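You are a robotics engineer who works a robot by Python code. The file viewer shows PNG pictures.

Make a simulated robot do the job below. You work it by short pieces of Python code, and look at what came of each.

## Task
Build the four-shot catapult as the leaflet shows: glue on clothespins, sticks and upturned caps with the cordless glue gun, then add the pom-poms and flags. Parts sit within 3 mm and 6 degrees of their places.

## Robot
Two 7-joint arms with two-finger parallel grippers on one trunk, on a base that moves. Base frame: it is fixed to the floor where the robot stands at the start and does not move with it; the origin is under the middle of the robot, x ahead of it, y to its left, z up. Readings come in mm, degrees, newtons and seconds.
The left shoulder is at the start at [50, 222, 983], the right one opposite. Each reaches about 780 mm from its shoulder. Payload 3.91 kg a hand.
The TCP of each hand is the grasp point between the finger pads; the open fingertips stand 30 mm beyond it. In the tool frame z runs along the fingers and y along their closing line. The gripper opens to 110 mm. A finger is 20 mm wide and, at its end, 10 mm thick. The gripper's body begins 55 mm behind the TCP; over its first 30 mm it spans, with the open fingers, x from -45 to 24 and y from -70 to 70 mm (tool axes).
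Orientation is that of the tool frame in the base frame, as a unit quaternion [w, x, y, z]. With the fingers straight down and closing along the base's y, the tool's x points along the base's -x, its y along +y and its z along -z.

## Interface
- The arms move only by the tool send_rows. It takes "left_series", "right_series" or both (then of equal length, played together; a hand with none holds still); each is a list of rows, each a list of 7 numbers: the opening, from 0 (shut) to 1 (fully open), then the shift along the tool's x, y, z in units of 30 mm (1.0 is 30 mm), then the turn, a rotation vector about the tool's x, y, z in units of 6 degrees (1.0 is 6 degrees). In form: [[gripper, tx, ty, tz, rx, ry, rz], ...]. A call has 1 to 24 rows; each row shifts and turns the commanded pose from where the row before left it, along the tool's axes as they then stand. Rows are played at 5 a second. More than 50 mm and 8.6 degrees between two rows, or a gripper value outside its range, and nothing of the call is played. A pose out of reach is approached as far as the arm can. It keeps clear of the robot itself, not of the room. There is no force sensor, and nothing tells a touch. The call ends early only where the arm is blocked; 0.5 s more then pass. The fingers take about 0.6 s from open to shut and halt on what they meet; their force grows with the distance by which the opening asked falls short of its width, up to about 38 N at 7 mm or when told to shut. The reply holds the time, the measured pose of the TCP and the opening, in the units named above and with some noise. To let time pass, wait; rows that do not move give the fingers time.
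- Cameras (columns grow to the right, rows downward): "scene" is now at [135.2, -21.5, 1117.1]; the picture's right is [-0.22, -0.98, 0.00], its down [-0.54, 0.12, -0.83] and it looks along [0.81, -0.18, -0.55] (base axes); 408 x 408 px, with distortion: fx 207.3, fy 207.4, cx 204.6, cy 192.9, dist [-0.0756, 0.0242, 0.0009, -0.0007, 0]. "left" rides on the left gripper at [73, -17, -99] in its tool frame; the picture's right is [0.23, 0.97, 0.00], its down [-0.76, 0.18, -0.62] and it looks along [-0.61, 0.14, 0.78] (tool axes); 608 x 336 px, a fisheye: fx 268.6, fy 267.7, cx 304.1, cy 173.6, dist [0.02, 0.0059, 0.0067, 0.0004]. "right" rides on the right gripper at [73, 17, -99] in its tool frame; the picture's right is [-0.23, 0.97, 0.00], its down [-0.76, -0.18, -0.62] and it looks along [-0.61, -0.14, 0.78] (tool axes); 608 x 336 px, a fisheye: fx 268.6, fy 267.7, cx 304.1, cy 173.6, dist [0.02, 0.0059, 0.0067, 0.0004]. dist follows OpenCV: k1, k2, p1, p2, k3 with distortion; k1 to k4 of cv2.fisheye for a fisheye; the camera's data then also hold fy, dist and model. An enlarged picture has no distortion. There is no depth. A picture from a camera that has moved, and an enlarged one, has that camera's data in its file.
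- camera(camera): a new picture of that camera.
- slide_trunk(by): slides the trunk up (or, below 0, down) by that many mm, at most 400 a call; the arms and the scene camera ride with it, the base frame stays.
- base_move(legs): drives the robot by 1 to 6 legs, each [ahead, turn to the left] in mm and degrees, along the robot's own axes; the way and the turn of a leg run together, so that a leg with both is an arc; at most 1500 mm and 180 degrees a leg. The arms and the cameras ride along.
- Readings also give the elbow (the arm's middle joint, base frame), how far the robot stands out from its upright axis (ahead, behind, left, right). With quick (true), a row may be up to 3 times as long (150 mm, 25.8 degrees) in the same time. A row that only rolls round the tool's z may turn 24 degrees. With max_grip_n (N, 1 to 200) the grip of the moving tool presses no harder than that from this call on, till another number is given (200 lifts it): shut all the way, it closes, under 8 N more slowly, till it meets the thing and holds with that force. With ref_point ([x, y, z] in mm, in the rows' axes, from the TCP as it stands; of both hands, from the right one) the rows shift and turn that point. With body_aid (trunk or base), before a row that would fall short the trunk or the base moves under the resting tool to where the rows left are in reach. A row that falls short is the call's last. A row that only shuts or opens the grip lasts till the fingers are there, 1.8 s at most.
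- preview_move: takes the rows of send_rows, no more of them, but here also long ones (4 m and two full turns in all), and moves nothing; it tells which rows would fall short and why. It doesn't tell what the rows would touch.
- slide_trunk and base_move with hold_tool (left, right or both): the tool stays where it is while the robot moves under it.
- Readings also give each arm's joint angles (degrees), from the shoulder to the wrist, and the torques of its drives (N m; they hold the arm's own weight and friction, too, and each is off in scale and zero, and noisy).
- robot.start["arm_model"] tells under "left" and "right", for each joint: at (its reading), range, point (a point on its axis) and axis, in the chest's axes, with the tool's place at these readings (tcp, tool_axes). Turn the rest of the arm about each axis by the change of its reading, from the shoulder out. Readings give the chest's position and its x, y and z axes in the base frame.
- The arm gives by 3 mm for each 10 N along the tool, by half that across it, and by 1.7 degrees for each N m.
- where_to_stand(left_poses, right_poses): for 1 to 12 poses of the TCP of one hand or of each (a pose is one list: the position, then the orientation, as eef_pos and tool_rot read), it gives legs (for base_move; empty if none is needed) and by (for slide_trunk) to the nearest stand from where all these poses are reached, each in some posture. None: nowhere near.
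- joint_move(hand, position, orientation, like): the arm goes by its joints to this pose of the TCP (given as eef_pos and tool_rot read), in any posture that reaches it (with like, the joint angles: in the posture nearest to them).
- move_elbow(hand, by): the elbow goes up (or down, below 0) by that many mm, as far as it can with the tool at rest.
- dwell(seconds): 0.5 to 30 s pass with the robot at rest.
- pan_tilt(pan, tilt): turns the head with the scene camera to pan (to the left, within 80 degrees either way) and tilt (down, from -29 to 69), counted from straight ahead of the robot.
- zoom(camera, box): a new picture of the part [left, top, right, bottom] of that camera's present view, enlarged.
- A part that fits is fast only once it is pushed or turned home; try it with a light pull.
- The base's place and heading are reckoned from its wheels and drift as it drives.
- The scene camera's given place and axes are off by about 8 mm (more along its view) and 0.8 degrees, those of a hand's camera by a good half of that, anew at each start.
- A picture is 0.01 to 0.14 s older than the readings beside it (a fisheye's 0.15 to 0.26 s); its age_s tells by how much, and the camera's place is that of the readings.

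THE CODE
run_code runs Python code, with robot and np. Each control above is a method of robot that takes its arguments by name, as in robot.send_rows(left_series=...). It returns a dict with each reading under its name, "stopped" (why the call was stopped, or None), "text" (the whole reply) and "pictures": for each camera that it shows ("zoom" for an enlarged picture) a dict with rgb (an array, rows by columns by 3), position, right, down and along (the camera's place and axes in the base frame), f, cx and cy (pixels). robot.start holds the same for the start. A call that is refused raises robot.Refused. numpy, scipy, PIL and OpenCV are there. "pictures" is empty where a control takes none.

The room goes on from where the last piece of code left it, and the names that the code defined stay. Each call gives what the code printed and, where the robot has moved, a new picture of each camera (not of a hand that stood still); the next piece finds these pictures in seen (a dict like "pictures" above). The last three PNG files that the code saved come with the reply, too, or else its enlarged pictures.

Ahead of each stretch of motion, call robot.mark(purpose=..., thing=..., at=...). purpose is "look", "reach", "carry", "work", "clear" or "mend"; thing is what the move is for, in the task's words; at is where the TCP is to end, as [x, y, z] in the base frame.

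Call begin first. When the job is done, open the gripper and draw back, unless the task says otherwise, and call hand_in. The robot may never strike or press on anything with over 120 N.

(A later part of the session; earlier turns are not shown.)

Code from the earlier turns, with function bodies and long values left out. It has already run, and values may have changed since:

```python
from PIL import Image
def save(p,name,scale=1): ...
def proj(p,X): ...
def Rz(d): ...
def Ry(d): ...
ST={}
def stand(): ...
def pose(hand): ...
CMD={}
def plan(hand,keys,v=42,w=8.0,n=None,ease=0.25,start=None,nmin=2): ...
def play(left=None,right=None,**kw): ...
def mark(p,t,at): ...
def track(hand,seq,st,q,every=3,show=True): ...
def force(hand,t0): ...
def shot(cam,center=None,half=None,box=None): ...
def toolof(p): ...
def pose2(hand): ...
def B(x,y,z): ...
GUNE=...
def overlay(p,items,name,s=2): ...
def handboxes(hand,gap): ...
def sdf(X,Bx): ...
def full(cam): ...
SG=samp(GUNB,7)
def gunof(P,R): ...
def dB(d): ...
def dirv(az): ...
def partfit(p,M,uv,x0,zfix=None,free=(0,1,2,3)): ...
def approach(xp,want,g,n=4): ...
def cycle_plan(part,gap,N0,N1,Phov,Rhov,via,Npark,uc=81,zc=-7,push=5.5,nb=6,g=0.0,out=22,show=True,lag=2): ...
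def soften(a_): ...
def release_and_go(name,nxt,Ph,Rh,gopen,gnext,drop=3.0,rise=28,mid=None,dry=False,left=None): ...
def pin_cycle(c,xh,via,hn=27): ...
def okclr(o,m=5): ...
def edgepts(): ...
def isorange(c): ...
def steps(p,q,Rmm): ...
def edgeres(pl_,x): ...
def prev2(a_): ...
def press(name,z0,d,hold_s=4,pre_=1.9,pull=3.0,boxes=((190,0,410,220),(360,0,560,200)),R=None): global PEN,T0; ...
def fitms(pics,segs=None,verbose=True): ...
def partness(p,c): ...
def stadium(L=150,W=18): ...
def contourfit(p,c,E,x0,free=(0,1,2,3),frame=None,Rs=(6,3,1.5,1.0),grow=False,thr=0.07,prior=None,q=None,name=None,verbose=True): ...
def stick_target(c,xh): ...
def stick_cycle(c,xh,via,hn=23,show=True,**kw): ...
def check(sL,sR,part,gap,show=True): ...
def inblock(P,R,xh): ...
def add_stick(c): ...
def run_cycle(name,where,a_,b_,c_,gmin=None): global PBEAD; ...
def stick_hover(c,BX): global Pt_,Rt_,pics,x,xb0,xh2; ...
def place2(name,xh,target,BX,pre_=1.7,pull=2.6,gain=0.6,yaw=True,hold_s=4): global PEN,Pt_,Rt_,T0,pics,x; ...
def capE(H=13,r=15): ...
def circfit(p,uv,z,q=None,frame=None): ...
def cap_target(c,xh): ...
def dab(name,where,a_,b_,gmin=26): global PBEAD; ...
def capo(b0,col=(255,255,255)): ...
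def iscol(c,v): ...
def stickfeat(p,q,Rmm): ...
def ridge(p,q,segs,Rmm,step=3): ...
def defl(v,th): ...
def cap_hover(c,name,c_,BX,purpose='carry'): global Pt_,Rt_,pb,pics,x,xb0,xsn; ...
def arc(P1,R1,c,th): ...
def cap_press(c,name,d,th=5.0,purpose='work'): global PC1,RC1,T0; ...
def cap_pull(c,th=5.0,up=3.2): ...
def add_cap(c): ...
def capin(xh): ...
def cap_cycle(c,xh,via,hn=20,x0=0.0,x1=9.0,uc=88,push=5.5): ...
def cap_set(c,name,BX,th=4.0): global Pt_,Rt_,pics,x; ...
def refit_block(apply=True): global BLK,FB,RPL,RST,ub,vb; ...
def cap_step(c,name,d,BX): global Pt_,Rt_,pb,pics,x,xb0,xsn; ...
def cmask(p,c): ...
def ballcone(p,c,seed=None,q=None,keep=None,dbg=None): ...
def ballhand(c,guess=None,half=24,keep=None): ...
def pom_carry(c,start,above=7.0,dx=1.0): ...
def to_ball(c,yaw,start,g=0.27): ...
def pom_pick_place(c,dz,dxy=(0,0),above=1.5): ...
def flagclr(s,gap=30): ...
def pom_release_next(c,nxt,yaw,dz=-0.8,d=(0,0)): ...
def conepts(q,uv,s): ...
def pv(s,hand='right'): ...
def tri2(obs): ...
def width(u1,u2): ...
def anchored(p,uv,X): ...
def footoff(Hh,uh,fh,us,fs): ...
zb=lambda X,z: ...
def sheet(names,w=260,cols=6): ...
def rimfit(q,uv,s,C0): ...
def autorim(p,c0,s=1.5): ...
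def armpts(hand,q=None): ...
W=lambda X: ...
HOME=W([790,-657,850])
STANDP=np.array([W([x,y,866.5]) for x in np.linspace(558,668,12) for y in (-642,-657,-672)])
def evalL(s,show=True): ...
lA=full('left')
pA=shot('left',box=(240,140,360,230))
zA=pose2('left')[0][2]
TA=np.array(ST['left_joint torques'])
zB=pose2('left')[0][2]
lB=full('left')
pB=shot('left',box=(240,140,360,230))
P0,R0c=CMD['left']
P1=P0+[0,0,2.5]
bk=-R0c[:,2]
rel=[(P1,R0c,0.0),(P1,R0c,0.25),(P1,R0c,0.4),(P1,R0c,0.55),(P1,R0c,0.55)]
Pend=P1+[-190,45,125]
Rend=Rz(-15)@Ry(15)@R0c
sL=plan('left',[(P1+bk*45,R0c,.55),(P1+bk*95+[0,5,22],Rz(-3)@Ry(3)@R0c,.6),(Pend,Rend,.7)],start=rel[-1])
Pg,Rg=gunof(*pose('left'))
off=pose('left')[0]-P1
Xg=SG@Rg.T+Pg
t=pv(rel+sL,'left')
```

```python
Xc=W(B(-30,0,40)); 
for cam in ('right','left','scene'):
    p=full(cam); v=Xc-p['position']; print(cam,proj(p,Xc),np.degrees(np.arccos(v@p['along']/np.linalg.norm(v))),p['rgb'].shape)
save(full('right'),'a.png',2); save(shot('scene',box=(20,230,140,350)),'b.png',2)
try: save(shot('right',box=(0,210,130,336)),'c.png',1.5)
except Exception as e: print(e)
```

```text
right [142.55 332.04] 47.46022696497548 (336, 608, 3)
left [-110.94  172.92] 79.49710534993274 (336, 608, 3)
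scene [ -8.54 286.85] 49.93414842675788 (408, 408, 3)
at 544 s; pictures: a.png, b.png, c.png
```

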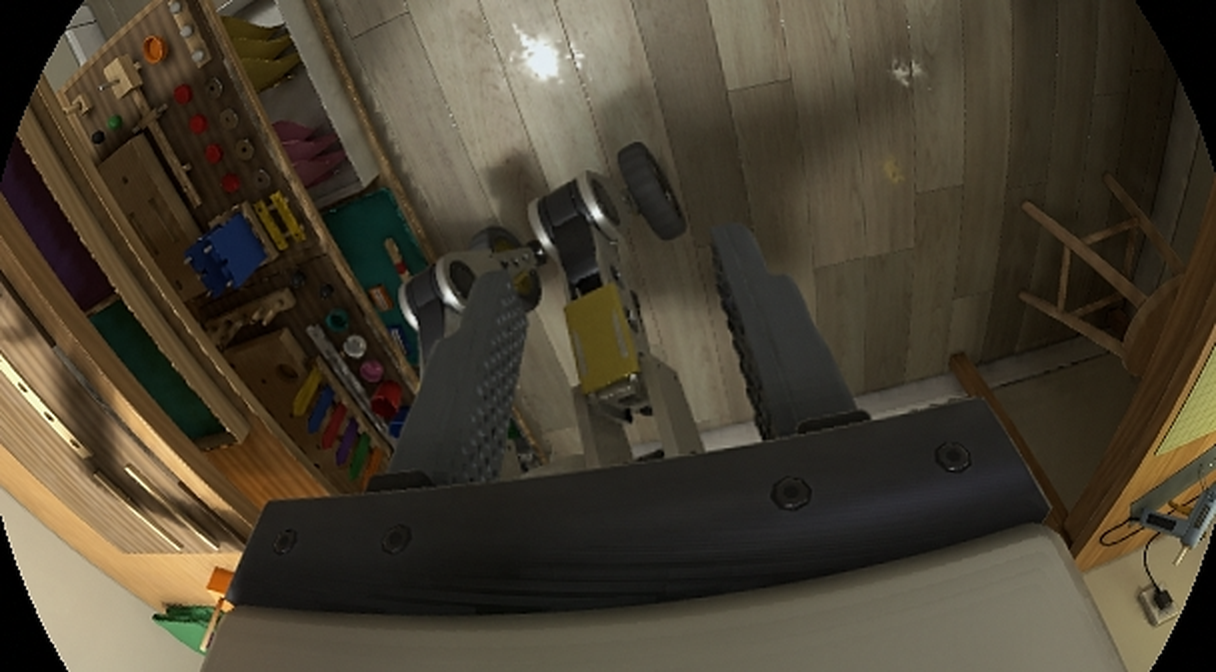

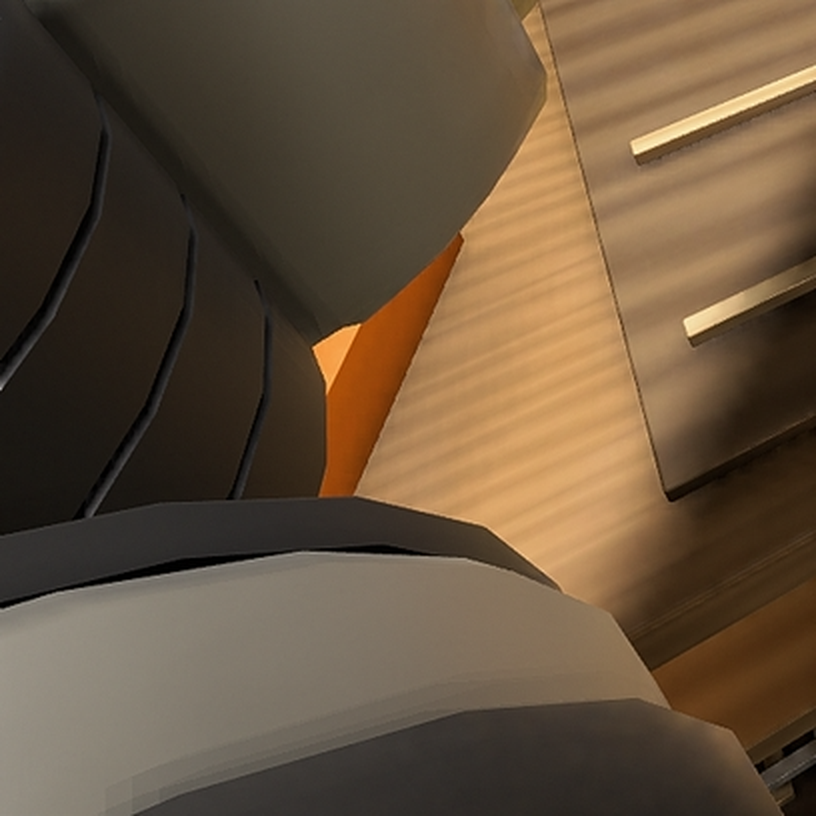

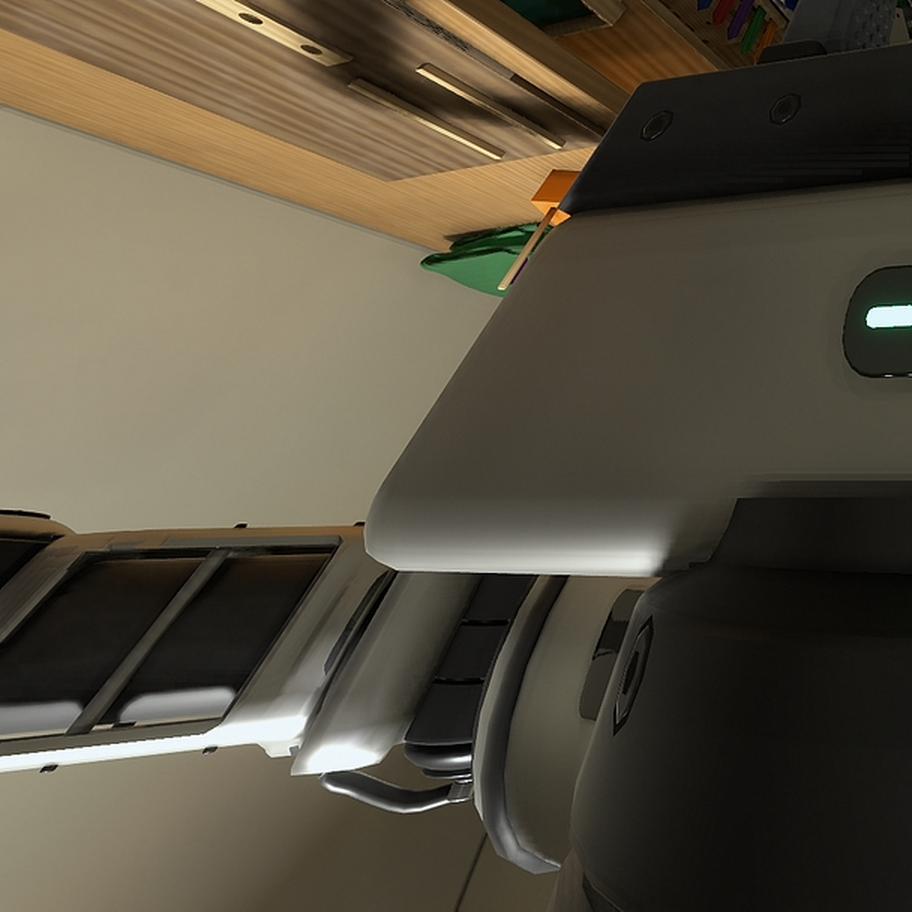

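```python
p=full('right'); P,R=toolof(p); pts=np.array([W(B(*v)) for v in ((50,-105,82),(50,105,82),(-101,-90,35),(-101,90,35),(65,-120,-38))])
for a in (12,18,24):
    q=dict(p); Rr=Rz(a); q['position']=P+Rr@(p['position']-P)
    for k in ('right','down','along'): q[k]=Rr@p[k]
    print(a,np.round(proj(q,pts)).tolist())
```

```text
12 [[47.0, 296.0], [71.0, 322.0], [104.0, 304.0], [117.0, 324.0], [62.0, 255.0]]
18 [[20.0, 278.0], [43.0, 306.0], [79.0, 290.0], [90.0, 311.0], [38.0, 237.0]]
24 [[-6.0, 258.0], [15.0, 288.0], [53.0, 274.0], [63.0, 296.0], [16.0, 216.0]]
at 544 s; pictures: none, as the robot has not moved
```

```python
P0,R0c=CMD['right']; mark('look','catapult',P0); play(right=[(P0,Rz(8)@R0c,.5),(P0,Rz(16)@R0c,.5),(P0,Rz(16)@R0c,.5)])
pfin=shot('right',box=(15,236,125,336)); im=Image.fromarray(pfin['rgb'].astype(np.uint8)).rotate(125,expand=False,resample=Image.BICUBIC); save(np.array(im),'a.png',1.6)
print(ST['left_finger_gap'],ST['right_finger_gap'])
```

```text
right t 544.6 at [ -11.4 -534.8 1013.8] err [ 0.21 -0.24  0.37] rot err [-0.1  0.1  0.1] gap 55.0 q [86.5, 75.7, -74.7, 135.6, -82.2, 99.1, 62.0] elb [-275.2, -431.5, 1154.3]
77.2 55.0
at 545 s; pictures: scene, right, a.png
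```

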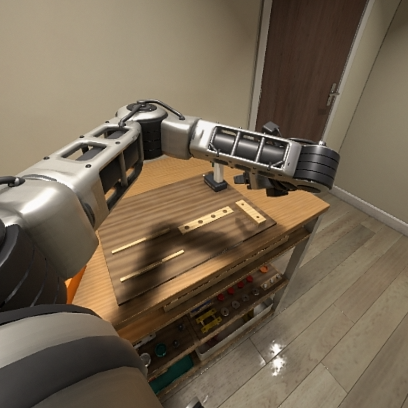

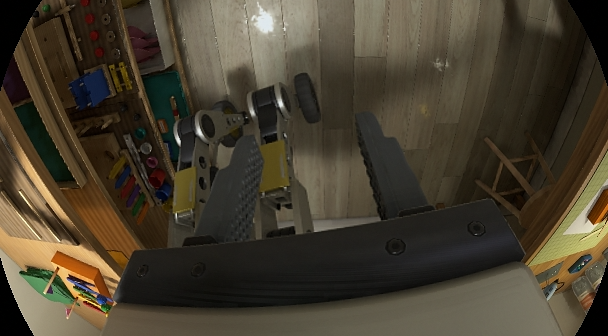

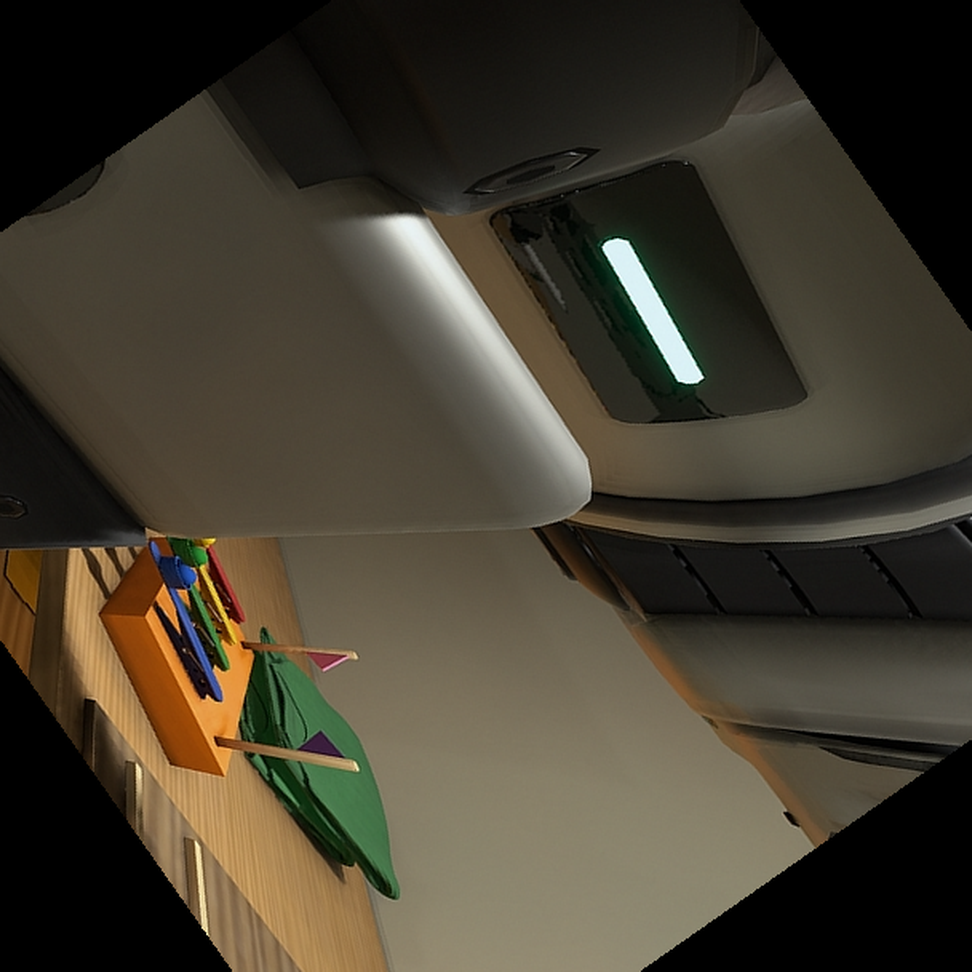

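```python
pfin2=shot('right',box=(68,272,124,328)); im=Image.fromarray(pfin2['rgb'].astype(np.uint8)).rotate(215,expand=False,resample=Image.BICUBIC); save(np.array(im),'a.png',1.5)
```

```text
at 545 s; pictures: a.png
```

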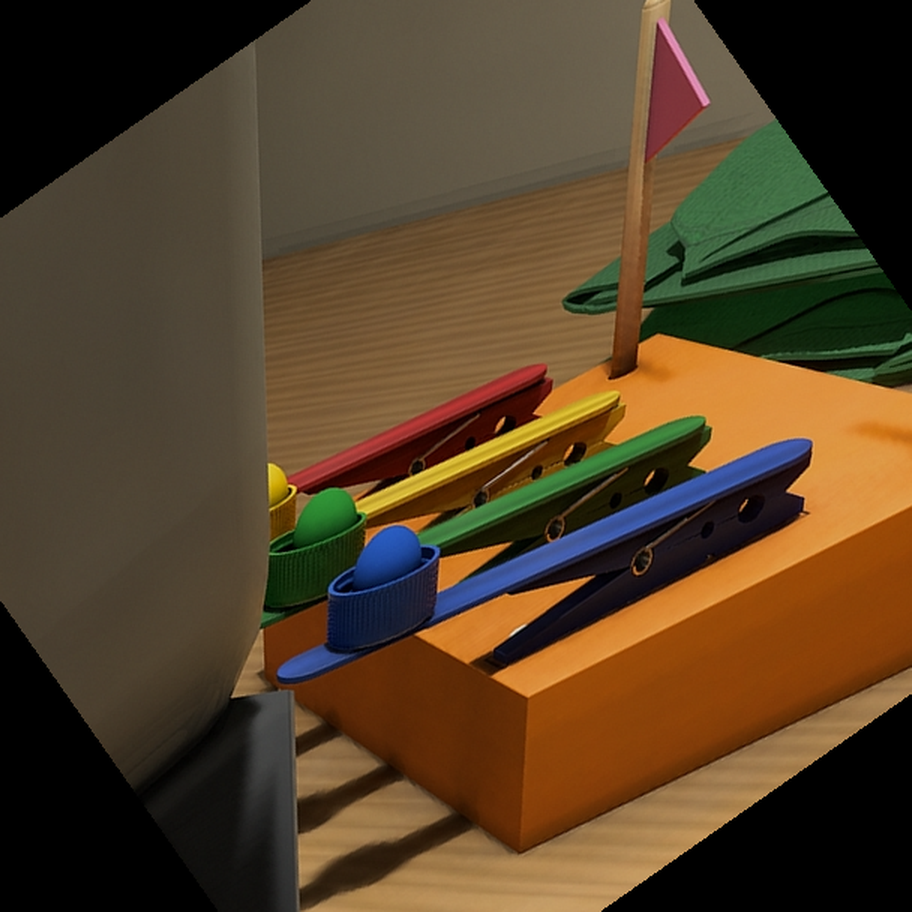

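Request:
hand_in()

```text
Handed in.
```

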